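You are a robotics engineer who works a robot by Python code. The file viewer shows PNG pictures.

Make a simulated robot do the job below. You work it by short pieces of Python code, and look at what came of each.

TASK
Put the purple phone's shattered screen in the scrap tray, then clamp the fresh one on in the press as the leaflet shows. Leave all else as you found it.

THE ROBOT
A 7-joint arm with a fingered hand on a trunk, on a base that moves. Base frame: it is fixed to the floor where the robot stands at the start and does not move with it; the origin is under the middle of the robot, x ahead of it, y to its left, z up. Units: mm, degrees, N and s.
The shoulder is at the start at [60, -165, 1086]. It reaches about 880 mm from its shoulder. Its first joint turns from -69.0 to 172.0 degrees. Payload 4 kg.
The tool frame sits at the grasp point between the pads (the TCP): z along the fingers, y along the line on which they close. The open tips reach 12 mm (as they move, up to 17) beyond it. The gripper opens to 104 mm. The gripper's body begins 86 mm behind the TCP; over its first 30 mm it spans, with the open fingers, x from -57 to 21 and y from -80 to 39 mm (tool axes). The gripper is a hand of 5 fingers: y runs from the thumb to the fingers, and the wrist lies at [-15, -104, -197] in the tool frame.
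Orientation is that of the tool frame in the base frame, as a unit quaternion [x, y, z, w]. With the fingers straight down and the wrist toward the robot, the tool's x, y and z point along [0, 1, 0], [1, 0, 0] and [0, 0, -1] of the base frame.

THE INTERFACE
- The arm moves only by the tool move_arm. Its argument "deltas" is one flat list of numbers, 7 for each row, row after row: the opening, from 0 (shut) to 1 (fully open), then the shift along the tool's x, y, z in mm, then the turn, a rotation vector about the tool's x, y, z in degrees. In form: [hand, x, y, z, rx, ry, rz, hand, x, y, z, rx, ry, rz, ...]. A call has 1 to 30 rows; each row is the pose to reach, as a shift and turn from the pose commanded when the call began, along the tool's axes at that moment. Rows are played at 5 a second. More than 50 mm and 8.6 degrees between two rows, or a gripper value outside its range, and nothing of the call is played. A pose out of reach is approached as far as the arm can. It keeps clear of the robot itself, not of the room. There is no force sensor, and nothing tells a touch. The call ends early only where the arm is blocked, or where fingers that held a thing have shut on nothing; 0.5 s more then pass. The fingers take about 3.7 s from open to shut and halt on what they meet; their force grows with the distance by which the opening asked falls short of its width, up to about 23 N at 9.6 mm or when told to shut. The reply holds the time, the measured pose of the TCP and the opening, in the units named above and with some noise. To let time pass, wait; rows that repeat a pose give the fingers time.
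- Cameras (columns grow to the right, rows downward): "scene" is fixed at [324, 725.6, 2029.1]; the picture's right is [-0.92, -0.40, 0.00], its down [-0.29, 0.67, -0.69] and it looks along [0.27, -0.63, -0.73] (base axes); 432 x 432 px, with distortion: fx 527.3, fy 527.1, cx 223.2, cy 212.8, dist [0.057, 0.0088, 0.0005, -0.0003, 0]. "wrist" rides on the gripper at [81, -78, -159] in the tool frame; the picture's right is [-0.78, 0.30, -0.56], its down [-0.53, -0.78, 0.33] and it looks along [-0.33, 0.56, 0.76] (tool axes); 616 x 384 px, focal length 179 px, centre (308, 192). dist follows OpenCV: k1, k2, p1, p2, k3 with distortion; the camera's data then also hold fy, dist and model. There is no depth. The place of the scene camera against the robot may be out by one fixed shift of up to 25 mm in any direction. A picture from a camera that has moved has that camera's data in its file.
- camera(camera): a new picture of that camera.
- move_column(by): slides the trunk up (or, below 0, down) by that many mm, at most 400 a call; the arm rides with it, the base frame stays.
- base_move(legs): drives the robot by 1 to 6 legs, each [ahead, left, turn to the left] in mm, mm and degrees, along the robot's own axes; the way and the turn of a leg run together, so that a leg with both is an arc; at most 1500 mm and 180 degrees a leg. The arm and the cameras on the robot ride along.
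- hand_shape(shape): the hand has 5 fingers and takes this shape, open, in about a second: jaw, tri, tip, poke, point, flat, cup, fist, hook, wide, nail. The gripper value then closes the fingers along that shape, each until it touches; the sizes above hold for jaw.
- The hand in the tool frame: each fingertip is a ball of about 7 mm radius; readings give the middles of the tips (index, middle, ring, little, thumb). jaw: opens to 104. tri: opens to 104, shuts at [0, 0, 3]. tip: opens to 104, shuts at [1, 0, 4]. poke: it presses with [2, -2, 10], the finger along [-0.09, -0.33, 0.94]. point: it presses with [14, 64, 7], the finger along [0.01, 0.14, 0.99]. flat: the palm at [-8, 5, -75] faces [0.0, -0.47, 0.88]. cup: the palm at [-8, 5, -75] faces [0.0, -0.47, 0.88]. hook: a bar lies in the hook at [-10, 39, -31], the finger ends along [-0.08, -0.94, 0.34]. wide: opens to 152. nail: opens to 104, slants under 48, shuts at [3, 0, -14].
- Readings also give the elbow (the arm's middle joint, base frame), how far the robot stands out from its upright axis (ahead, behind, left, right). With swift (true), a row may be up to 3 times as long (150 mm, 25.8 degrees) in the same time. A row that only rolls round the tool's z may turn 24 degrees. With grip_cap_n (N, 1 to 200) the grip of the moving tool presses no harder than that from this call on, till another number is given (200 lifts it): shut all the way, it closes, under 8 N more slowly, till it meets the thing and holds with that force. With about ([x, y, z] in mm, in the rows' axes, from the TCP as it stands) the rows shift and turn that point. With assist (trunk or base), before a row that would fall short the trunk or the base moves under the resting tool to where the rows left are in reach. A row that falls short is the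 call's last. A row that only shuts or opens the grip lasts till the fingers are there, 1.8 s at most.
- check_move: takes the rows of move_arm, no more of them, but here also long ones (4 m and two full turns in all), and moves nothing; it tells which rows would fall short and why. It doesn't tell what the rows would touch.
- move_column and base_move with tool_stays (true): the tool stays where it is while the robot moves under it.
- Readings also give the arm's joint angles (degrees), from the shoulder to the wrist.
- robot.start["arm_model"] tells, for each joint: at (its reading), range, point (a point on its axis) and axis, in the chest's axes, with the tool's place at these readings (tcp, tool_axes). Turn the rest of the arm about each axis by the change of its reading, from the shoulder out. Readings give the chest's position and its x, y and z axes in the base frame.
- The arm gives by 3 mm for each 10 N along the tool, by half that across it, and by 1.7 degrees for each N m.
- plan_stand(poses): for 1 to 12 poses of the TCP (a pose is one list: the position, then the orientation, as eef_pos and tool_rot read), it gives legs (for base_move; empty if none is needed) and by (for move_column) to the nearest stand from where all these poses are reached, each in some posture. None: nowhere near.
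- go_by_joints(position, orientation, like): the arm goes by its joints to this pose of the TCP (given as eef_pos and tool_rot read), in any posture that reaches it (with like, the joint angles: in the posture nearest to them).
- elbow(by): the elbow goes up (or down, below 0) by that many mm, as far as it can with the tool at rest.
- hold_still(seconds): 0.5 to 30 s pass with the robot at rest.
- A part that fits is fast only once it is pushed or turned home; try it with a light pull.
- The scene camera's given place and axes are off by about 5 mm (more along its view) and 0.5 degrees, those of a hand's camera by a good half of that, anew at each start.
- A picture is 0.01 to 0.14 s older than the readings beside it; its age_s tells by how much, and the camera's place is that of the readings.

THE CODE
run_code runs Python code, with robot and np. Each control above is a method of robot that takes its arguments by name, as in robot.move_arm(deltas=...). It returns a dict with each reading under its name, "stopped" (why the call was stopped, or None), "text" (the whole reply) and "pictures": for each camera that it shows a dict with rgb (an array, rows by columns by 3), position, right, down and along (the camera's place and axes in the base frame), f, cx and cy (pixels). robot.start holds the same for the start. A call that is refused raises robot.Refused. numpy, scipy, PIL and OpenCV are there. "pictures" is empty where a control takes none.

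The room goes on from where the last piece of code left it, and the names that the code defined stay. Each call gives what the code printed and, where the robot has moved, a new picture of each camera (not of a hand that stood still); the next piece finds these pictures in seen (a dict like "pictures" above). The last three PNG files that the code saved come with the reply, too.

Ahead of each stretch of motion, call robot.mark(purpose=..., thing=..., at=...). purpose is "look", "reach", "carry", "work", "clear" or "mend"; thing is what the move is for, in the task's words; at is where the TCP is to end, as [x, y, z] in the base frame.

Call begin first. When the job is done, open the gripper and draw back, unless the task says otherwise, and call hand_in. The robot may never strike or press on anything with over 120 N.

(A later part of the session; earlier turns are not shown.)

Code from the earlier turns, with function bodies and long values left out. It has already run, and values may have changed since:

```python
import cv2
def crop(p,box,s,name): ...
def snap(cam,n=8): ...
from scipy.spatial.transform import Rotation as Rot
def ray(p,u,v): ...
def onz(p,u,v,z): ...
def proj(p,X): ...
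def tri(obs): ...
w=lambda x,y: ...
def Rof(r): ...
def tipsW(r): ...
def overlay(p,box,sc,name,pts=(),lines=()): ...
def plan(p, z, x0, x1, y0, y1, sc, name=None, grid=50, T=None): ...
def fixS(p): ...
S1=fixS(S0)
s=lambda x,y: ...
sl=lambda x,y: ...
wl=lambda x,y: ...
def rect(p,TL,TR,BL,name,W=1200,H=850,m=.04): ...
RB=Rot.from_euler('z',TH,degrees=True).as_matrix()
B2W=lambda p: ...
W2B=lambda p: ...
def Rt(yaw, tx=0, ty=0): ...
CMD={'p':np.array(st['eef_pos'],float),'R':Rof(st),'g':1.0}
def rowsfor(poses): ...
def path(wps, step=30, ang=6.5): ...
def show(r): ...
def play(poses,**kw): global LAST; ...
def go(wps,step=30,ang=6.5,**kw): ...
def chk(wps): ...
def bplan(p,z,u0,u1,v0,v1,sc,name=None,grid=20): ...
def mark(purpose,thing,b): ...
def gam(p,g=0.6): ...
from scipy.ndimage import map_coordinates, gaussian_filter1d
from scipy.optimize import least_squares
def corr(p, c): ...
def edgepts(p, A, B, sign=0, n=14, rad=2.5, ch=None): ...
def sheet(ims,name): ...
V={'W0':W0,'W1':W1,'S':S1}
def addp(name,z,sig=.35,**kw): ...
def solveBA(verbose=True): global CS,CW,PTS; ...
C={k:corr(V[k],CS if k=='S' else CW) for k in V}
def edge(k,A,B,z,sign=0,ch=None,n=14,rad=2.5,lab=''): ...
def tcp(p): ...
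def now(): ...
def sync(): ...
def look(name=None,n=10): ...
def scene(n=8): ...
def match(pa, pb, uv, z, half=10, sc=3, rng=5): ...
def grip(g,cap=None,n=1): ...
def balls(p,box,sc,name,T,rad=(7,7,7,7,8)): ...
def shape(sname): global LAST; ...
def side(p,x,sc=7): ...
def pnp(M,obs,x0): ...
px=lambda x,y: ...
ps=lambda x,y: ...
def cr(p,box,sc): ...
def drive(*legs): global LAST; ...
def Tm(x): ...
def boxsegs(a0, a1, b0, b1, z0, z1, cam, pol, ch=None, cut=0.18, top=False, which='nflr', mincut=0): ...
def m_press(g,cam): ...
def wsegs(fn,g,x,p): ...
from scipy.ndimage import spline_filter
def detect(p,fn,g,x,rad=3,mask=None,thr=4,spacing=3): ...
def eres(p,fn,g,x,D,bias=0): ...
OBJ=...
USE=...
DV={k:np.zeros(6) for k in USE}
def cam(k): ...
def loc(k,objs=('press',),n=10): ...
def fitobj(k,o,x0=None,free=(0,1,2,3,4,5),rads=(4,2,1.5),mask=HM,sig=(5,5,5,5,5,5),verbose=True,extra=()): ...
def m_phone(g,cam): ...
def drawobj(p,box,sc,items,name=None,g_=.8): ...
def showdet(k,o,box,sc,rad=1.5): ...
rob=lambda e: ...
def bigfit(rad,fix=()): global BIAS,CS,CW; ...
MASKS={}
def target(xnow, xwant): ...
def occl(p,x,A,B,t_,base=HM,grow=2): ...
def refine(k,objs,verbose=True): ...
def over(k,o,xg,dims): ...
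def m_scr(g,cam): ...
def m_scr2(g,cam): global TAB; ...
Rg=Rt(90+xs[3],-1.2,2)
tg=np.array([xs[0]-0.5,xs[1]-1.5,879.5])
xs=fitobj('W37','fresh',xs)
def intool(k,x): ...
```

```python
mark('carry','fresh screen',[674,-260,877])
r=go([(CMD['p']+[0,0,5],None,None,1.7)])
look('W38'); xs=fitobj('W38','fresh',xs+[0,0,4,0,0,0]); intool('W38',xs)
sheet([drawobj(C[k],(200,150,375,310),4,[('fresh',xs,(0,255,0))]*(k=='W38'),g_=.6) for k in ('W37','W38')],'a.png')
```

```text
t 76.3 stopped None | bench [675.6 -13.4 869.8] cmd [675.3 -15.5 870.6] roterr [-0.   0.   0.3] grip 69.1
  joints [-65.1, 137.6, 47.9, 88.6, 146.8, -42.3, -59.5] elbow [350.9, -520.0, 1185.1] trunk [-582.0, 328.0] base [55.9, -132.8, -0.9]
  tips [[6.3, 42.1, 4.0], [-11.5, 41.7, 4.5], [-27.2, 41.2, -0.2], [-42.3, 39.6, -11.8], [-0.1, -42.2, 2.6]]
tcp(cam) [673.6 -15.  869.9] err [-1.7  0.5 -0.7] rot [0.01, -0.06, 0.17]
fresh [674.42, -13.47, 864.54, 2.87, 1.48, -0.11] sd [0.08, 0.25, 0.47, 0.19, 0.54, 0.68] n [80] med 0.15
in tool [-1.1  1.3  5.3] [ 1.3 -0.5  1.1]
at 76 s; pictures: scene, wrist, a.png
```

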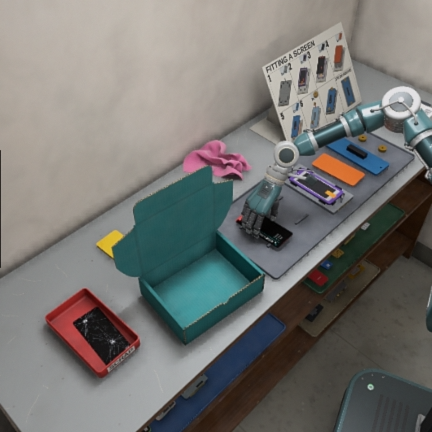

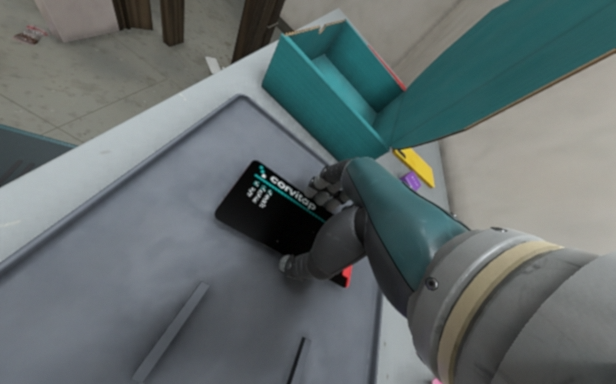

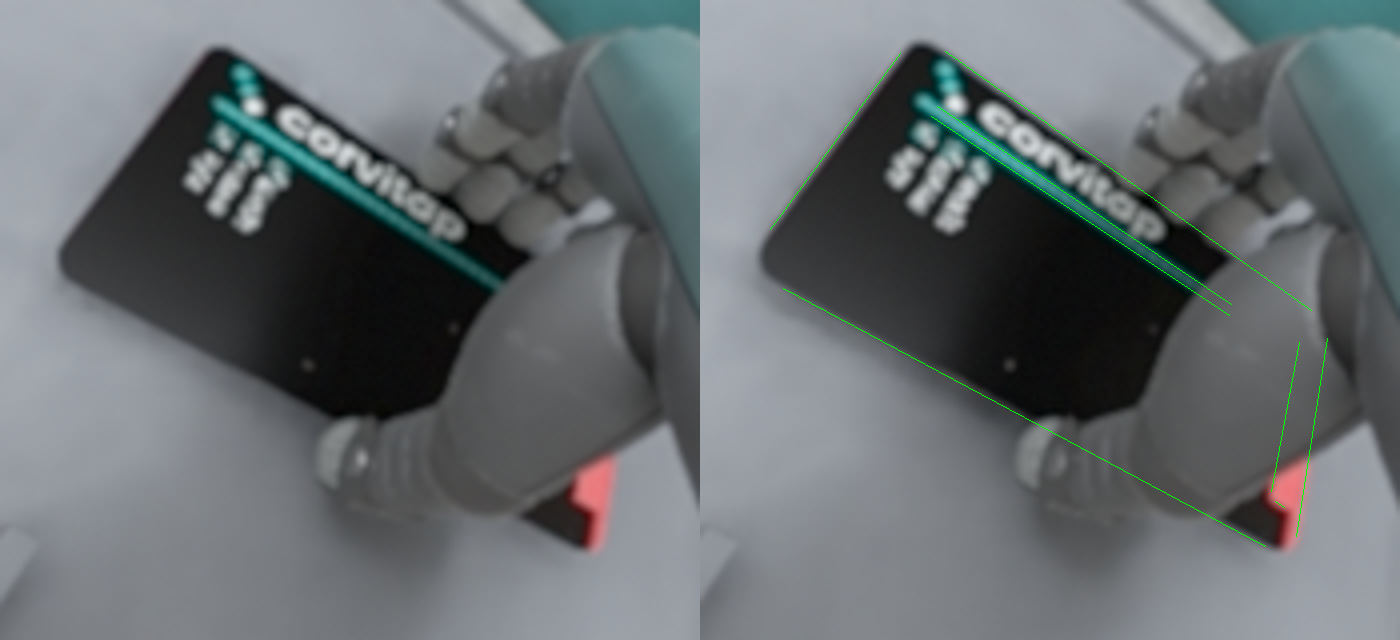

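```python
r=go([(CMD['p']+[0,0,5],None,None,2.5)])
look('W39'); xs=fitobj('W39','fresh',xs+[0,0,5,0,0,0]); intool('W39',xs)
sheet([drawobj(C[k],(200,150,375,310),4,[('fresh',xs,(0,255,0))]*(k=='W39'),g_=.6) for k in ('W38','W39')],'a.png')
```

```text
t 77.0 stopped None | bench [673.9 -14.5 875.1] cmd [675.3 -15.5 875.6] roterr [ 0.1 -0.2  0.2] grip 69.1
  joints [-64.3, 137.5, 47.9, 88.9, 146.8, -42.7, -59.0] elbow [350.7, -521.1, 1185.1] trunk [-582.0, 328.0] base [55.9, -132.8, -0.9]
  tips [[6.3, 42.1, 4.0], [-11.5, 41.7, 4.5], [-27.2, 41.2, -0.2], [-42.3, 39.6, -11.8], [-0.1, -42.2, 2.6]]
tcp(cam) [673.3 -13.7 876.2] err [-2.   1.8  0.6] rot [-0.09, -0.07, 0.27]
fresh [674.11, -12.15, 870.81, 2.74, 1.46, -0.1] sd [0.08, 0.26, 0.46, 0.19, 0.53, 0.68] n [80] med 0.15
in tool [-1.1  1.4  5.4] [ 1.3 -0.5  1.1]
at 77 s; pictures: scene, wrist, a.png
```

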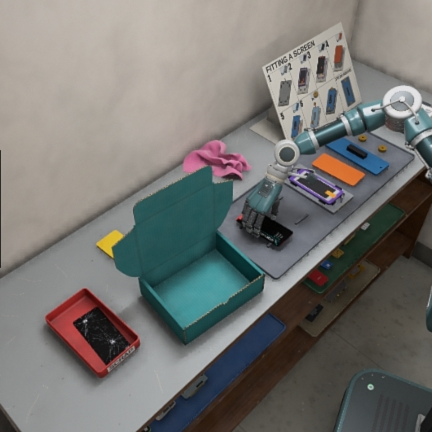

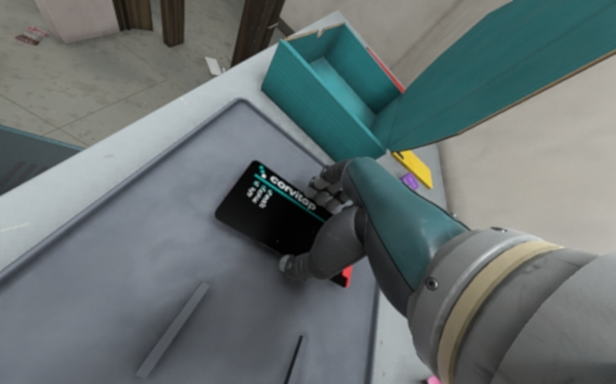

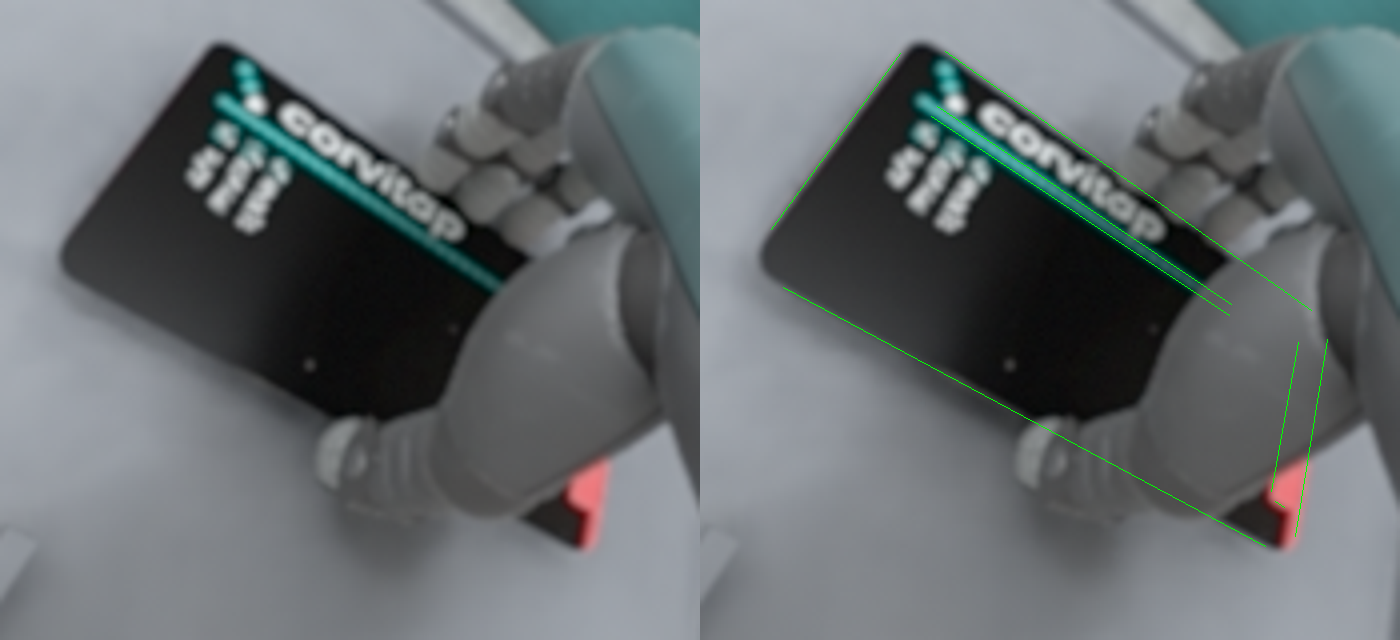

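```python
refine('W30',['press']); xph=fitobj('W30','phone',OBJ['phone'][2],free=(0,1,2,3)); OBJ['phone'][2]=xph
pr=OBJ['press'][2]; print(pr)
xw=np.array([pr[0]+.15,pr[1]-.15,883,pr[3],-0.5,0])
p1,R1=target(xs+[0.8,-0.5,-0.8,0,0,0],xw); b=W2B(p1)
r=go([(B2W([b[0],-26,881]),None,None,7),(B2W([b[0],-60,886]),None,None,18),(B2W([b[0],-135,b[2]+2]),R1,None,26),(p1+B2W([0,20,1]),R1,None,27),(p1,R1,None,11)])
xs=over('W40','fresh',xw,(81.5,37.8,3)); intool('W40',xs)
drawobj(C['W40'],(160,110,410,340),5,[('fresh',xs,(0,255,0))],'a.png');
```

```text
W30 dv [0.53, 0.34, -1.0, 0.01, 0.02, 0.07] [('press', 82, 0.08)] 
  TCP [672.43, -262.6, 876.13] err [-2.84, -247.13, 0.53] rot [0.69, 1.34, 3.07]
phone [675.74, -259.21, 869.22, 0.35, 0.0, 0.0] sd [0.07, 0.13, 0.24, 0.12] n [97] med 0.12
[ 675.3 -259.   862.4    0.3    0.     0. ]
t 80.1 stopped None | bench [ 675.  -262.5  887.3] cmd [ 675.6 -262.   888.6] roterr [-0.1  0.1  0. ] grip 69.8
  joints [-49.4, 105.2, 39.7, 90.2, 136.8, -64.0, -73.2] elbow [195.4, -623.3, 1141.6] trunk [-582.0, 328.0] base [55.9, -132.8, -0.9]
  tips [[6.3, 42.1, 4.0], [-11.5, 41.7, 4.5], [-27.3, 39.2, -0.7], [-42.3, 39.6, -11.8], [-0.1, -42.2, 2.6]]
tcp(cam) [ 676.  -261.4  888.2] err [ 0.4  0.6 -0.4] rot [0.01, 0.07, 0.13]
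W40 dv [-0.15, 0.16, -0.48, -0.0, 0.0, 0.07] [('press', 61, 0.1)] 
  TCP [675.78, -261.86, 888.36] err [0.22, 0.13, -0.23] rot [-0.01, 0.11, 0.19]
fresh [676.48, -258.02, 880.35, -0.76, 0.69, -1.6] sd [0.09, 0.36, 0.53, 0.28, 0.53, 0.62] n [71] med 0.18
in tool [-0.8  3.6  8.1] [2.8 0.5 2.3]
at 80 s; pictures: scene, wrist, a.png
```

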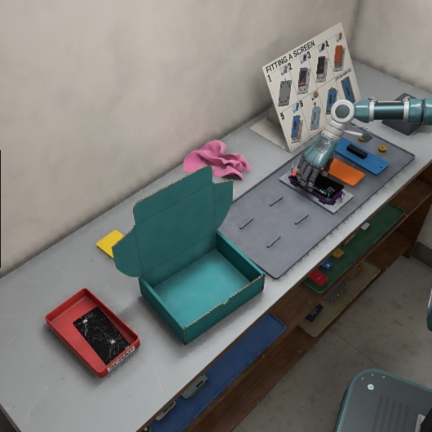

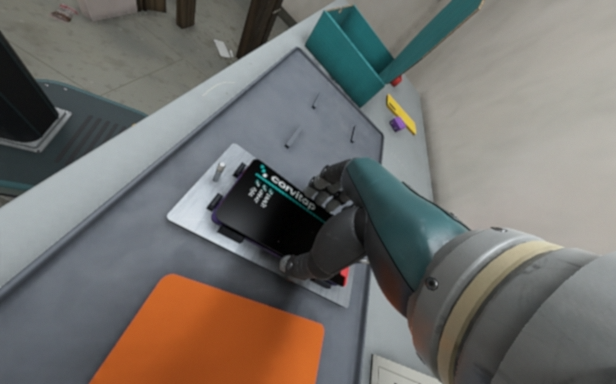

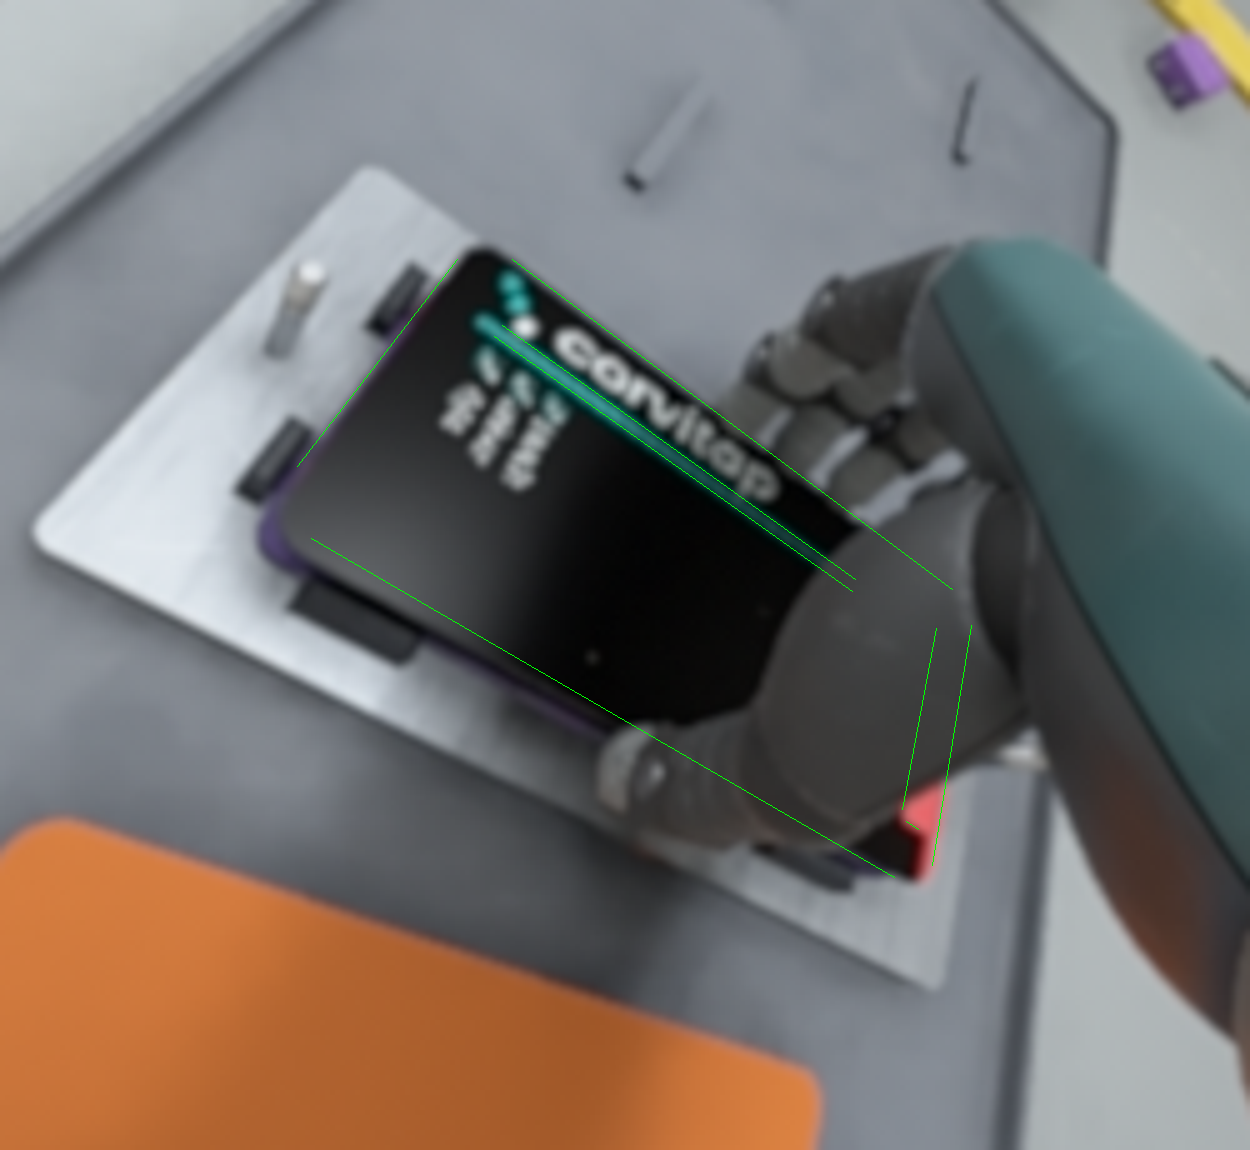

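```python
def shift(pa,pb,c,h=5,ch=(.3,.59,.11)):
    A=spline_filter(pa['f32']@np.array(ch));B=spline_filter(pb['f32']@np.array(ch))
    yy,xx=np.mgrid[-h:h+1,-h:h+1]; a=map_coordinates(A,[c[1]+yy-.5,c[0]+xx-.5],prefilter=False).ravel()
    def f(d): return map_coordinates(B,[c[1]+yy-.5+d[1],c[0]+xx-.5+d[0]],prefilter=False).ravel()*d[2]+d[3]-a
    return least_squares(f,[.01,.01,1,0]).x[:2]
x39=fitobj('W39','fresh',[674.11,-12.15,870.81,2.74,1.46,-0.1])
t39,R39=Tm(x39); obs=[];M={}
for i,(c,h) in enumerate([((262,172),4),((276,181),4),((258,192),6),((295,194),4),((309,206),4),((343,274),2),((344.5,282),2)]):
    d=shift(V['W39'],V['W40'],c,h,(.3,.59,.11) if i<5 else (1,0,0)); print(c,d.round(2).tolist())
    o,dd=ray(C['W39'],*c); o=R39.T@(W2B(o)-t39); dd=R39.T@W2B(dd); M[i]=o-dd*o[2]/dd[2]; obs.append((C['W40'],i,np.array(c)+d,1))
ta,Ra=tcp(V['W39']); tb,Rb=tcp(corr(V['W40'],DV['W40']))
def carry(x,ka,kb):
    ta,Ra=tcp(corr(V[ka],DV.get(ka,np.zeros(6)))); tb,Rb=tcp(corr(V[kb],DV.get(kb,np.zeros(6)))); t,R=Tm(x); dR=Rb@Ra.T
    return np.r_[W2B(tb+dR@(B2W(t)-ta)),Rot.from_matrix(RB.T@dR@RB@R).as_euler('ZYX',degrees=True)]
xr=carry(x39,'W39','W40'); print('rigid',xr)
x40=pnp(M,obs,xr)
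S40=scene(16); drawobj(S40,(272,152,360,220),13,[('fresh',x40,(0,255,0))],'b.png');
```

```text
fresh [674.11, -12.16, 870.88, 2.77, 1.52, -0.18] sd [0.08, 0.26, 0.47, 0.19, 0.54, 0.68] n [80] med 0.16
(262, 172) [1.15, -0.58]
(276, 181) [0.83, -0.33]
(258, 192) [1.08, -0.02]
(295, 194) [0.34, -0.03]
(309, 206) [-0.09, 0.02]
(343, 274) [-1.89, -0.64]
(344.5, 282) [-2.33, -0.96]
rigid [ 676.8 -260.3  883.     0.5   -0.3   -0.2]
pose [ 677.4 -259.9  882.1    1.1    2.4    0.3] rms 0.08 {}
at 80 s; pictures: b.png
```

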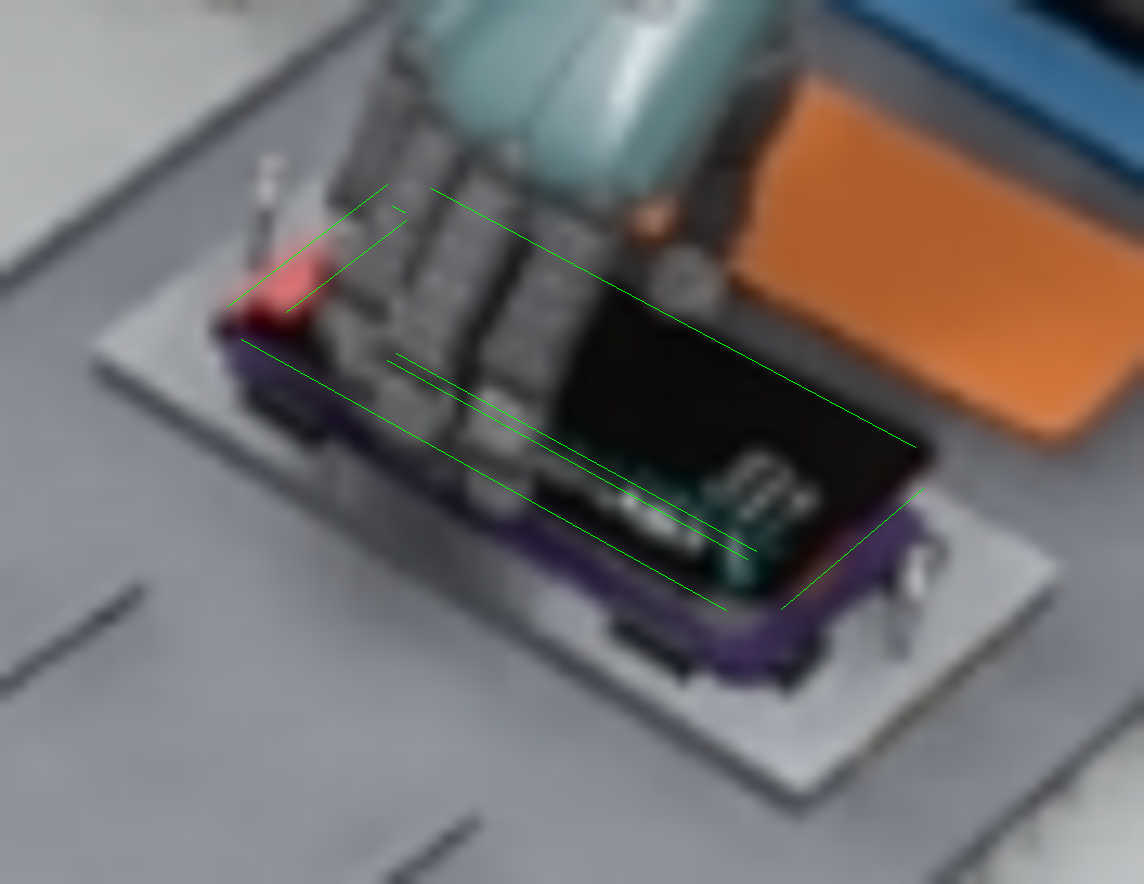

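```python
def photofit(pairs,x0,sig=(3,3,3,3,3,3),free=range(6)):
    # pairs: (ref view, ref pose, new view, list of (a0,a1,b0,b1[,z]) patches on the thing, step, weight)
    data=[]
    for pa,xa,pb,patches,stp,wt in pairs:
        ta,Ra=Tm(xa); A=[spline_filter(pa['f32'][...,c]) for c in range(3)]; Bs=[spline_filter(pb['f32'][...,c]) for c in range(3)]
        for pt in patches:
            a,b=np.meshgrid(np.arange(pt[0],pt[1],stp),np.arange(pt[2],pt[3],stp)); X=np.c_[a.ravel(),b.ravel(),np.full(a.size,pt[4] if len(pt)>4 else 0.)]
            uv=proj(pa,B2W(X@Ra.T+ta))-.5; I=np.concatenate([map_coordinates(c,[uv[:,1],uv[:,0]],prefilter=False) for c in A]); data.append((X,(I-I.mean())/I.std(),pb,Bs,wt))
    x0=np.array(x0,float); fr=list(free)
    def f(d):
        x=x0.copy(); x[fr]+=d; t,R=Tm(x); o=[]
        for X,I,pb,Bs,wt in data:
            uv=proj(pb,B2W(X@R.T+t))-.5; J=np.concatenate([map_coordinates(c,[uv[:,1],uv[:,0]],prefilter=False) for c in Bs]); o.append(((J-J.mean())/J.std()-I)*wt/np.sqrt(len(I))*25)
        f.e=[round(float(np.sqrt((e**2).sum())/25/w_[4]),2) for e,w_ in zip(o,data)]
        return np.concatenate(o+[d/np.array(sig)[fr]])
    so=least_squares(f,np.full(len(fr),.01),diff_step=None,x_scale=1); x=x0.copy(); x[fr]+=so.x
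    print('photo',x.round(2).tolist(),'sd',np.sqrt(np.diag(np.linalg.inv(so.jac.T@so.jac))).round(2).tolist(),'res',f.e); return x
fs=OBJ['fresh'][2]
PW=[(-75,-40,16,35),(-40,5,14,34),(-70,-42,-12,16),(64,79,-35,-20)]
PS=[(-75,-40,14,35),(-70,-42,-14,14),(62,79,10,34)]
def scrpose(k,S,x0): return photofit([(C['W31'],fs,C[k],PW,.8,1),(C['S'],fs,S,PS,1.5,1)],x0)
x40=scrpose('W40',S40,x40)
photofit([(C['W31'],fs,C['W40'],PW,.8,1)],x40)
photofit([(C['S'],pr,S40,[(-114,-90,25,58),(-114,-95,-58,-35),(90,114,35,58)],1.5,1)],pr,free=(0,1,3))
```

```text
photo [677.59, -260.02, 882.79, 1.03, 3.27, -1.74] sd [0.05, 0.07, 0.1, 0.08, 0.09, 0.23] res [0.15, 0.22, 0.32, 0.23, 1.32, 1.24, 0.27]
photo [677.39, -260.37, 882.97, 1.24, 3.2, -0.14] sd [0.1, 0.26, 0.4, 0.18, 0.35, 0.34] res [0.13, 0.19, 0.27, 0.19]
photo [675.3, -258.98, 862.44, 0.3, 0.0, 0.0] sd [0.12, 0.15, 0.08] res [0.07, 0.07, 0.08]
at 80 s; pictures: none, as the robot has not moved
```

```python
def objview(p,x,A=95,B=50,sc=4,g_=.7,z=0,grid=20):
    t,R=Tm(x); return plan(gam(p,g_),z,-A,A,-B,B,sc,None,grid,T=lambda P:B2W(P@R.T+t))
xa=np.array([677.39, -260.37, 882.97, 1.24, 3.2, -0.14])
sheet([objview(C['W31'],fs,sc=3.6),objview(C['W40'],xa,sc=3.6),objview(C['S'],fs,sc=3.6),objview(S40,xa,sc=3.6)],'a.png')
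```

```text
at 80 s; pictures: a.png
```

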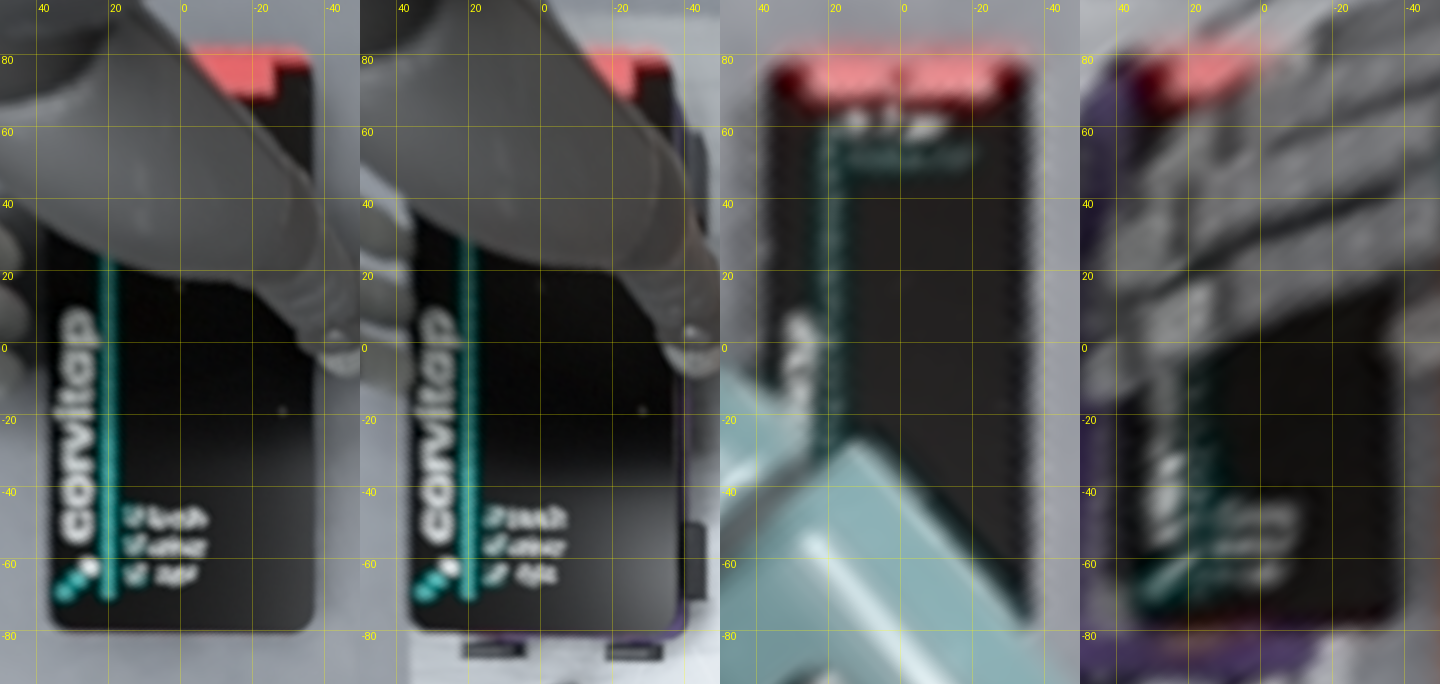

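```python
V['S0']=S1; USE['S0']=['press','fresh']; USE['S']=['press']; USE['W0']=['press','fresh']; USE['W30']=['press']; USE['W40']=['press']
D=bigfit(1.5);D=bigfit(1.2)
fs=OBJ['fresh'][2];pr=OBJ['press'][2]
S40=scene(16)
def scrpose(k,S,x0): return photofit([(C['W31'],fs,C[k],PW,.8,1),(C['S0'],fs,S,PS,1.5,1)],x0)
x40=scrpose('W40',S40,xa+[0,-.5,1,0,0,0])
xb=photofit([(C['W31'],fs,C['W40'],PW,.8,1)],x40)
sheet([objview(C['W31'],fs,sc=3.6),objview(C['W40'],x40,sc=3.6),objview(C['S0'],fs,sc=3.6),objview(S40,x40,sc=3.6)],'a.png')
xph=fitobj('W30','phone',OBJ['phone'][2],free=(0,1,2,3)); OBJ['phone'][2]=xph; intool('W40',x40)
```

```text
n 1946 cost 439 CW [1.58, 0.64, 0.81, -0.01, 0.11, -0.22] CS [19.75, -1.12, 8.09, -0.01, -0.65, 0.08] bias -0.35
  fresh [81.84, 37.94, 1.12, 70.05, 25.89, 19.91] [677.24, 4.6, 859.58, 2.41, 0.0, 0.0]
  press [107.78, 51.77, 37.75, 5.81, 44.16, 67.79, 81.36, 13.95, 29.69, 9.38] [675.01, -258.82, 863.04, 0.29, 0.0, 0.0]
n 1977 cost 403 CW [1.59, 0.59, 0.93, -0.03, 0.11, -0.25] CS [17.98, -1.41, 6.93, -0.03, -0.6, 0.0] bias -0.38
  fresh [82.13, 38.11, 0.98, 70.56, 25.9, 20.01] [677.57, 5.06, 858.93, 2.46, 0.0, 0.0]
  press [107.74, 51.7, 37.7, 5.83, 44.13, 67.8, 81.34, 13.92, 29.67, 9.4] [675.08, -258.76, 863.05, 0.3, 0.0, 0.0]
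photo [678.98, -257.82, 879.89, 1.11, 2.96, -1.04] sd [0.05, 0.07, 0.1, 0.07, 0.09, 0.24] res [0.24, 0.22, 0.41, 0.27, 0.85, 1.38, 0.62]
photo [678.31, -258.62, 880.72, 1.23, 3.14, -0.25] sd [0.1, 0.26, 0.41, 0.18, 0.35, 0.35] res [0.14, 0.19, 0.27, 0.22]
phone [675.75, -258.66, 869.11, 0.16, 0.0, 0.0] sd [0.07, 0.15, 0.27, 0.14] n [95] med 0.19
in tool [-3.5  3.1  8.5] [2.3 2.8 0.5]
at 80 s; pictures: a.png
```

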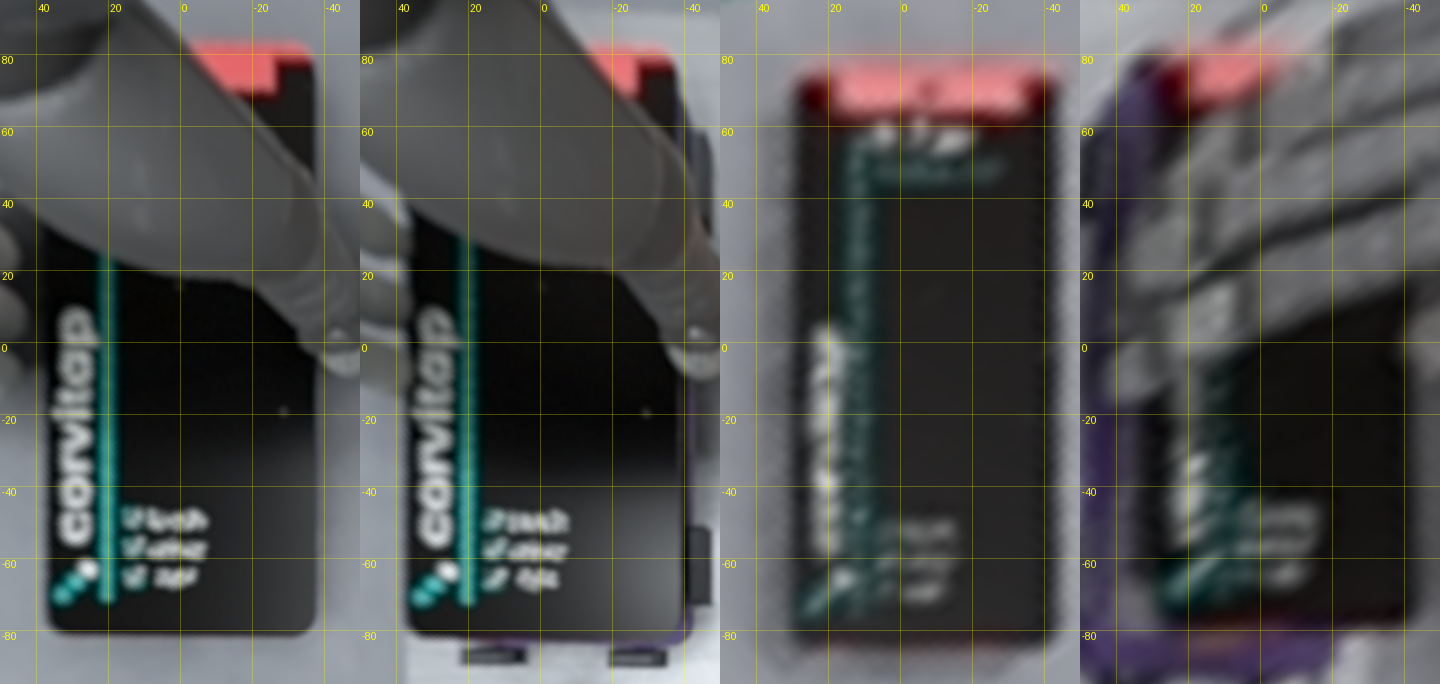

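```python
CW=np.array([1.63, 1.3, 1.44, 0.16, 0.08, -0.26]); CS=np.array([-3.99, -0.9, -0.98, -0.1, 0.06, -0.23]); BIAS=-.29
def m_scr0(g,cam):
    A,B,t_=g; return boxsegs(-A,A,-B,B,-t_,0,cam,1,mincut=12,which='nlr')
OBJ['fresh']=[m_scr0,np.array([80.6, 36.62, 3.31]),np.array([676.21, 3.92, 861.81, 2.47,0,0])]
OBJ['press'][1:]=[np.array([108.25, 52.12, 38.02, 5.76, 44.39, 67.97, 81.69, 14.1, 29.86, 9.42]),np.array([675.92, -258.44, 861.63, 0.42,0,0])]
for k in USE:
    if k[0]!='S': refine(k,USE[k],False)
D=bigfit(1.5);D=bigfit(1.5)
fs=OBJ['fresh'][2];pr=OBJ['press'][2]
def texz(ka,kb,x,patches,zs):
    out=[]
    for z in zs:
        sc_=[]
        for a0,a1,b0,b1 in patches:
            t,R=Tm(np.r_[x[:2],z,x[3:]]); g=lambda p:cv2.GaussianBlur(np.asarray(plan(p,0,a0,a1,b0,b1,2,None,0,T=lambda P:B2W(P@R.T+t))).astype(np.float32),(0,0),2).ravel()
            sc_.append(np.corrcoef(g(C[ka]),g(C[kb]))[0,1])
        out.append(np.mean(sc_))
    return round(float(zs[np.argmax(out)]),2),round(float(max(out)),2)
for kb in ('W22','W1','W21','W0','S0'): print(kb,texz('W31',kb,fs,[(-75,-20,14,35),(-70,-42,-14,16)],np.arange(858,866,.2)))
```

```text
n 1699 cost 319 CW [1.44, 0.86, 0.81, 0.04, 0.15, -0.22] CS [17.67, 3.25, 10.88, 0.12, -0.56, -0.09] bias -0.44
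  fresh [80.71, 37.8, 2.04] [676.07, 4.85, 859.85, 2.5, 0.0, 0.0]
  press [107.62, 51.67, 37.67, 5.92, 44.08, 67.79, 81.23, 13.93, 29.74, 9.5] [674.97, -258.8, 862.94, 0.29, 0.0, 0.0]
n 1697 cost 290 CW [1.43, 0.83, 0.83, 0.04, 0.14, -0.22] CS [18.43, 4.05, 11.6, 0.15, -0.58, -0.02] bias -0.44
  fresh [80.73, 37.81, 1.98] [676.06, 4.81, 859.9, 2.5, 0.0, 0.0]
  press [107.66, 51.69, 37.69, 5.91, 44.09, 67.81, 81.27, 13.93, 29.74, 9.51] [674.98, -258.8, 862.9, 0.29, 0.0, 0.0]
W22 (858.8, 0.94)
W1 (858.0, 0.89)
W21 (858.0, 0.89)
W0 (859.6, 0.79)
S0 (865.8, 0.28)
at 80 s; pictures: none, as the robot has not moved
```

```python
def cam(k): return corr(V[k],CS if k[0]=='S' else CW+DV.get(k,0))
CW=np.array([1.63, 1.3, 1.44, 0.16, 0.08, -0.26]); CS=np.array([-3.99, -0.9, -0.98, -0.1, 0.06, -0.23]); BIAS=-.29
OBJ['fresh']=[m_scr0,np.array([80.6, 36.62, 3.31]),np.array([676.21, 3.92, 861.81, 2.47,0,0])]
OBJ['press'][1:]=[np.array([108.25, 52.12, 38.02, 5.76, 44.39, 67.97, 81.69, 14.1, 29.86, 9.42]),np.array([675.92, -258.44, 861.63, 0.42,0,0])]
USE.pop('W30');USE.pop('W40')
for k in USE:
    if k[0]!='S': refine(k,USE[k],False)
D=bigfit(1.5);D=bigfit(1.5)
fs=OBJ['fresh'][2];pr=OBJ['press'][2]
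for kb in ('W22','W1','W21','W0','S0'): print(kb,texz('W31',kb,fs,[(-75,-20,14,35),(-70,-42,-14,16)],np.arange(858,866,.2)))
refine('W30',['press']);refine('W40',['press']); S40=scene(16)
x40=scrpose('W40',S40,xa+[0,-.5,1,0,0,0])
xb=photofit([(C['W31'],fs,C['W40'],PW,.8,1)],x40)
sheet([objview(C['W31'],fs,sc=3.6),objview(C['W40'],x40,sc=3.6),objview(C['S0'],fs,sc=3.6),objview(S40,x40,sc=3.6)],'a.png')
xph=fitobj('W30','phone',OBJ['phone'][2],free=(0,1,2,3)); OBJ['phone'][2]=xph; intool('W40',x40)
```

```text
n 1605 cost 203 CW [1.34, 0.93, 1.15, 0.08, 0.15, -0.24] CS [2.07, 0.62, -1.54, -0.03, -0.12, -0.21] bias -0.36
  fresh [80.73, 36.81, 3.01] [676.12, 3.17, 862.12, 2.47, 0.0, 0.0]
  press [107.96, 51.95, 37.89, 5.85, 44.25, 67.91, 81.49, 14.06, 29.86, 9.39] [675.33, -258.72, 862.37, 0.33, 0.0, 0.0]
n 1613 cost 203 CW [1.32, 0.89, 1.0, 0.07, 0.16, -0.23] CS [1.22, 0.45, -1.18, -0.04, -0.09, -0.22] bias -0.36
  fresh [80.75, 36.82, 2.96] [676.09, 3.08, 862.23, 2.44, 0.0, 0.0]
  press [107.94, 51.94, 37.9, 5.84, 44.25, 67.9, 81.48, 14.07, 29.86, 9.41] [675.22, -258.79, 862.55, 0.32, 0.0, 0.0]
W22 (861.0, 0.94)
W1 (859.6, 0.89)
W21 (858.0, 0.9)
W0 (860.6, 0.81)
S0 (862.2, 0.88)
W30 dv [0.53, 0.13, -0.97, 0.01, 0.03, 0.06] [('press', 82, 0.05)] 
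  TCP [672.35, -262.43, 876.19] err [-3.21, -0.44, -12.4] rot [0.86, 3.33, 0.69]
W40 dv [-0.19, -0.04, -0.4, -0.01, 0.01, 0.06] [('press', 61, 0.06)] 
  TCP [675.7, -261.68, 888.36] err [0.15, 0.31, -0.23] rot [-0.01, 0.1, 0.18]
photo [677.15, -260.69, 884.1, 1.44, 3.54, -0.46] sd [0.05, 0.07, 0.1, 0.07, 0.09, 0.24] res [0.13, 0.2, 0.28, 0.18, 0.46, 0.42, 0.27]
photo [677.06, -260.82, 884.14, 1.25, 3.24, -0.04] sd [0.1, 0.26, 0.4, 0.18, 0.35, 0.34] res [0.13, 0.19, 0.27, 0.17]
phone [675.76, -258.9, 869.12, 0.35, 0.0, 0.0] sd [0.07, 0.14, 0.24, 0.13] n [97] med 0.17
in tool [-1.5  0.9  4.3] [1.7 3.4 0.1]
at 80 s; pictures: a.png
```

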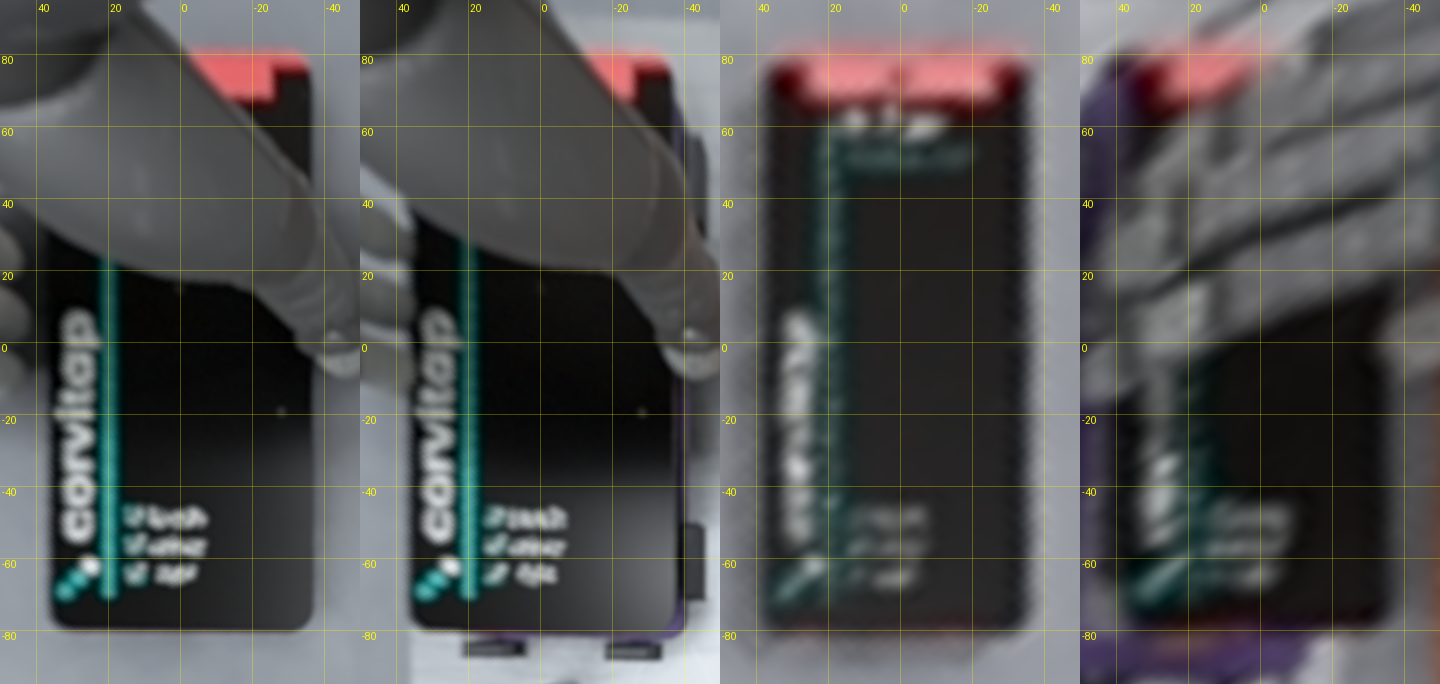

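```python
xw=np.array([675.4,-258.85,877,0.33,0,0]); xn=np.array([677.12,-260.72,884.1,1.38,3.45,-0.3])
p1,R1=target(xn,xw); p1=p1+B2W([0,-0.4,0])
r=go([(p1+[0,0,3],R1,None,4),(p1,R1,None,4)],ang=2)
look('W41'); MASKS['W41','press']=occl(C['W41'],xw,81.5,37.8,3,grow=3)|occl(C['W41'],xph,81.5,37.8,3,grow=3); refine('W41',['press']); S41=scene(16)
x41=scrpose('W41',S41,carry(x40,'W40','W41')); intool('W41',x41)
sheet([objview(C['W41'],x41,sc=5),objview(S41,x41,sc=5)],'a.png')
```

```text
t 80.9 stopped None | bench [ 673.6 -259.7  880.9] cmd [ 673.5 -260.5  881.4] roterr [ 0.2  0.2 -0.3] grip 68.8
  joints [-48.2, 102.7, 39.0, 93.8, 133.2, -60.2, -72.3] elbow [182.8, -628.0, 1134.0] trunk [-582.0, 328.0] base [55.9, -132.8, -0.9]
  tips [[4.9, 41.9, 4.2], [-11.5, 41.7, 4.5], [-26.7, 39.2, 0.3], [-42.3, 39.6, -11.8], [1.3, -42.8, 1.9]]
tcp(cam) [ 673.8 -259.5  880.8] err [ 0.3  1.  -0.6] rot [0.28, 0.21, -0.26]
W41 dv [0.41, -0.23, -0.63, 0.0, 0.02, 0.08] [('press', 70, 0.14)] 
  TCP [673.8, -259.55, 881.6] err [0.26, 0.96, 0.22] rot [0.24, 0.24, -0.2]
photo [675.01, -258.48, 877.6, -0.6, 0.2, -0.64] sd [0.05, 0.07, 0.1, 0.08, 0.1, 0.24] res [0.13, 0.19, 0.34, 0.17, 0.48, 0.4, 0.27]
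in tool [-1.   1.   4.1] [2.  3.4 1.5]
at 81 s; pictures: scene, wrist, a.png
```

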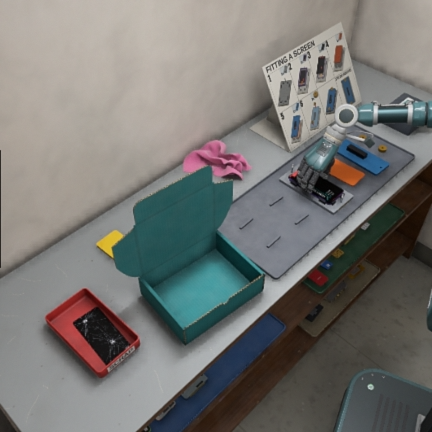

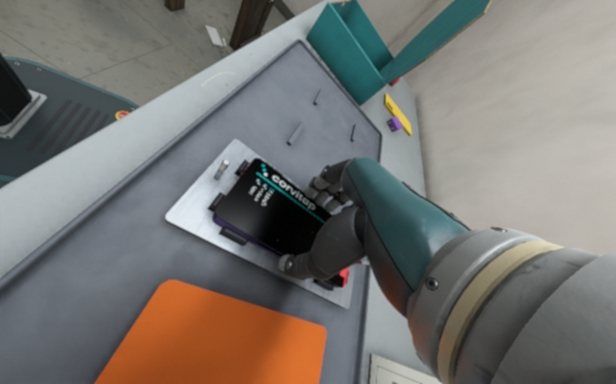

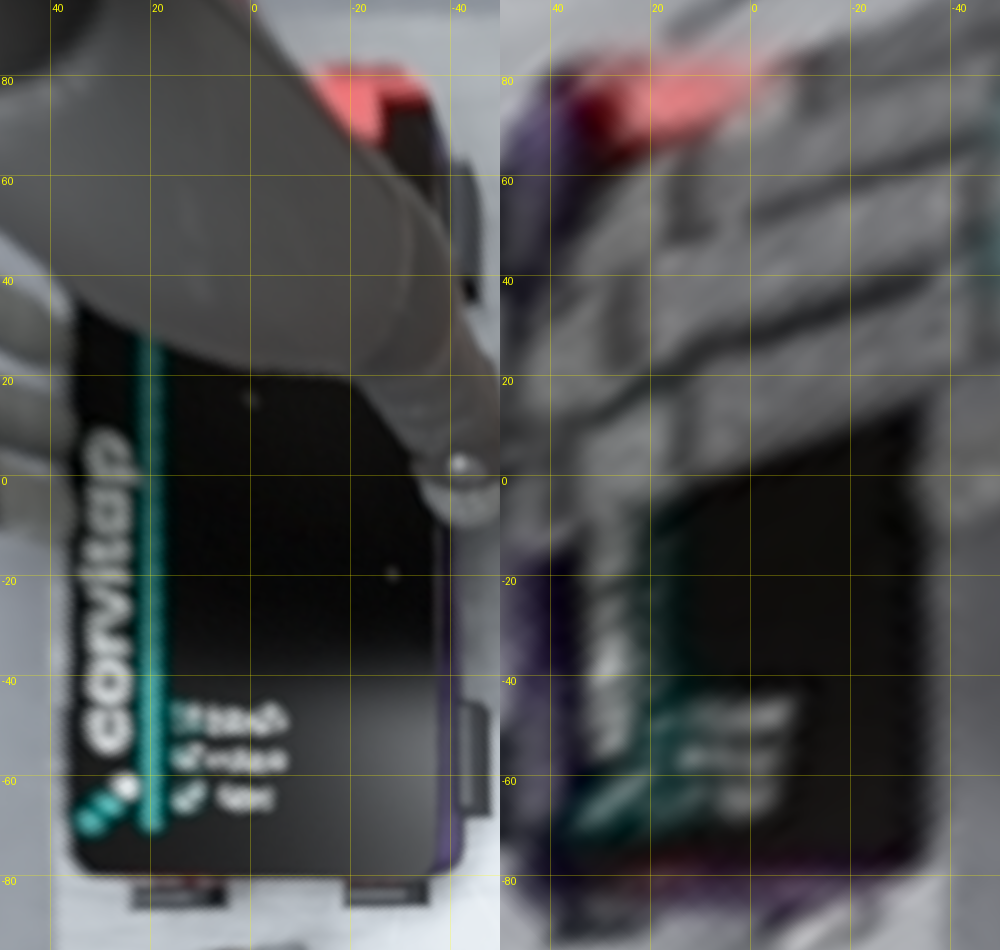

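```python
xw=np.array([675.4,-258.8,872.5,0.25,0,-0.2]); p1,R1=target(x41,xw)
r=go([(p1+[0,0,3.5],R1,None,4),(p1,R1,None,1.8)],ang=2)
def scrlook(k,x0):
    look(k); MASKS[k,'press']=occl(C[k],xw,81.5,37.8,3,grow=3)|occl(C[k],xph,81.5,37.8,3,grow=3); refine(k,['press']); S=scene(16)
    x=scrpose(k,S,x0); intool(k,x); sheet([objview(C[k],np.r_[pr[:2],872,pr[3:]],115,60,sc=4.5),objview(S,np.r_[pr[:2],872,pr[3:]],115,60,sc=4.5)],'a.png'); return x
x42=scrlook('W42',xw)
```

```text
t 81.8 stopped None | bench [ 673.8 -261.   878. ] cmd [ 674.  -260.9  876.3] roterr [ 0.3  0.1 -0. ] grip 68.4
  joints [-48.8, 102.4, 39.1, 93.5, 133.8, -59.9, -73.9] elbow [183.1, -627.5, 1132.1] trunk [-582.0, 328.0] base [55.9, -132.8, -0.9]
  tips [[5.5, 41.6, 3.6], [-11.5, 41.7, 4.5], [-26.9, 38.5, 0.4], [-42.3, 39.6, -11.8], [0.2, -42.9, 1.9]]
tcp(cam) [ 673.9 -261.1  876.7] err [-0.  -0.2  0.4] rot [0.23, 0.14, 0.03]
W42 dv [0.42, -0.47, -0.45, -0.02, 0.03, 0.11] [('press', 71, 0.13)] 
  TCP [673.87, -260.92, 877.4] err [-0.09, -0.04, 1.14] rot [0.19, 0.17, 0.13]
photo [675.6, -259.62, 873.44, 0.66, 1.32, -0.4] sd [0.05, 0.07, 0.1, 0.07, 0.09, 0.23] res [0.14, 0.19, 0.29, 0.22, 0.42, 0.42, 0.22]
in tool [-1.5  1.1  4.1] [2.2 4.8 0.7]
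at 82 s; pictures: scene, wrist, a.png
```

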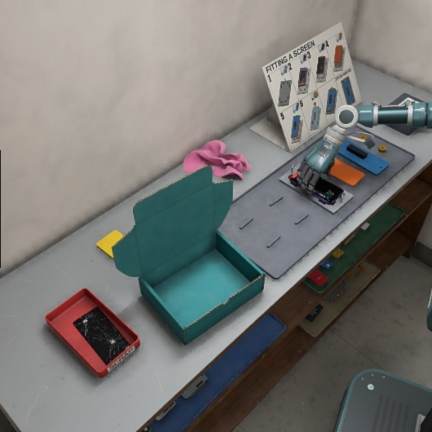

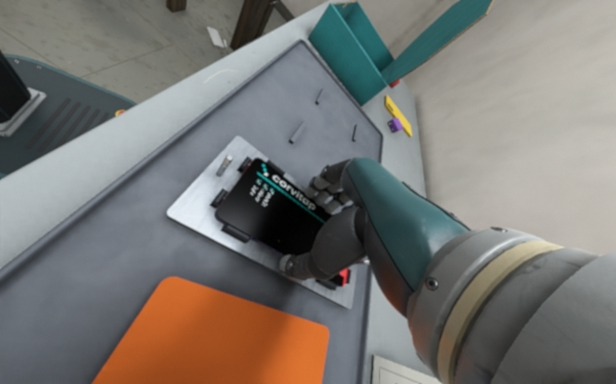

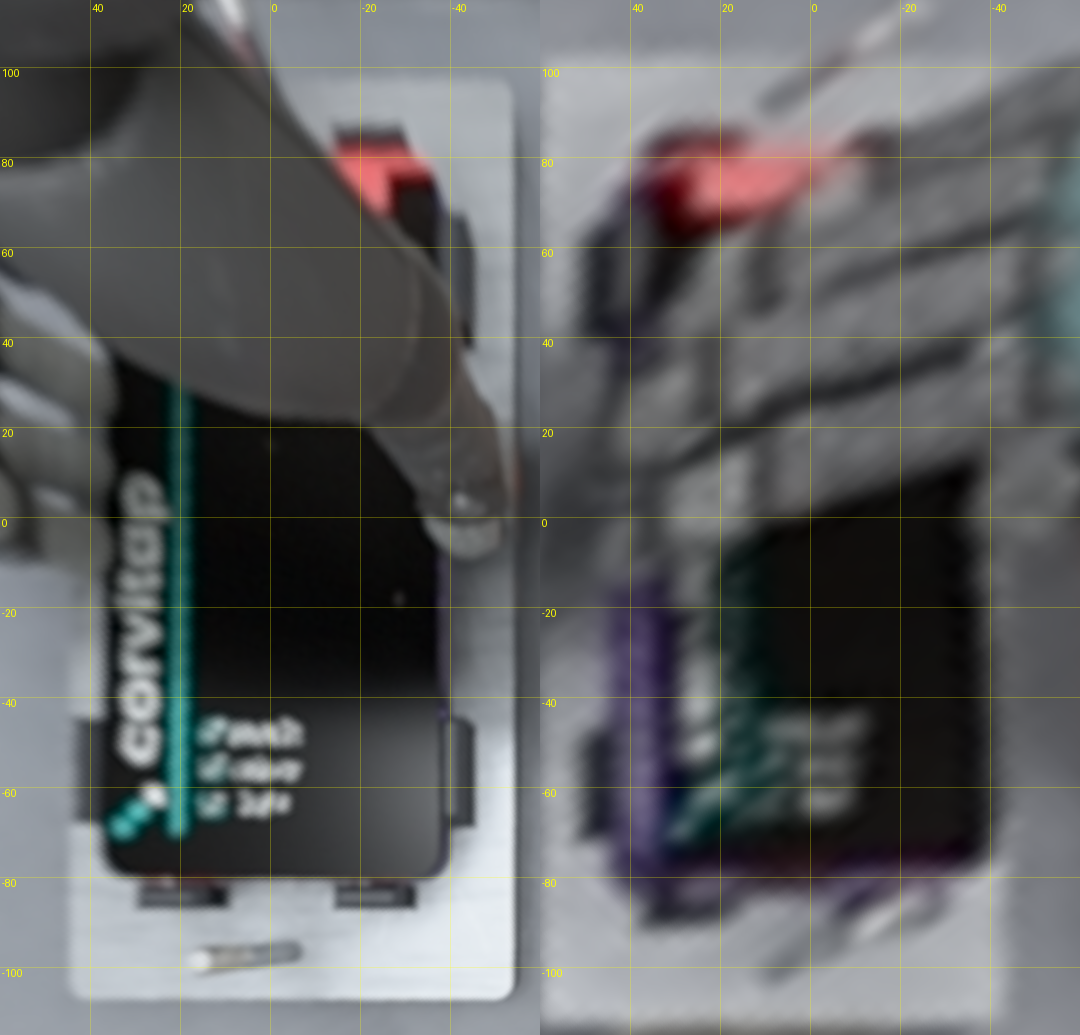

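```python
p1=CMD['p']+B2W([0,0.7,0])
mark('clear','fresh screen',W2B(p1))
r=play([(p1,CMD['R'],0.56),(p1,CMD['R'],0.66),(p1,CMD['R'],0.79)])
x43=scrlook('W43',xw)
```

```text
t 83.2 stopped None | bench [ 672.3 -260.1  876.7] cmd [ 674.  -260.2  876.3] roterr [ 0.3  0.1 -0. ] grip 82.7
  joints [-49.1, 102.6, 39.0, 93.6, 133.8, -59.6, -73.9] elbow [181.7, -629.3, 1134.2] trunk [-582.0, 328.0] base [55.9, -132.8, -0.9]
  tips [[5.7, 47.6, 4.0], [-10.9, 47.9, 4.1], [-27.7, 48.4, 0.5], [-43.3, 48.9, -15.4], [0.1, -50.1, 3.1]]
tcp(cam) [ 673.9 -260.8  874.9] err [-0.1 -0.6 -1.3] rot [0.29, 0.16, 0.09]
W43 dv [0.48, -0.66, -0.2, 0.0, 0.03, 0.06] [('press', 74, 0.07)] 
  TCP [673.79, -260.21, 875.62] err [-0.17, -0.02, -0.63] rot [0.25, 0.17, 0.14]
photo [675.61, -258.75, 871.96, 0.87, 0.04, -0.32] sd [0.05, 0.07, 0.1, 0.07, 0.09, 0.23] res [0.13, 0.19, 0.33, 0.18, 0.35, 0.38, 0.42]
in tool [-1.6  1.3  3.8] [2.1 3.5 0.5]
at 83 s; pictures: scene, wrist, a.png
```

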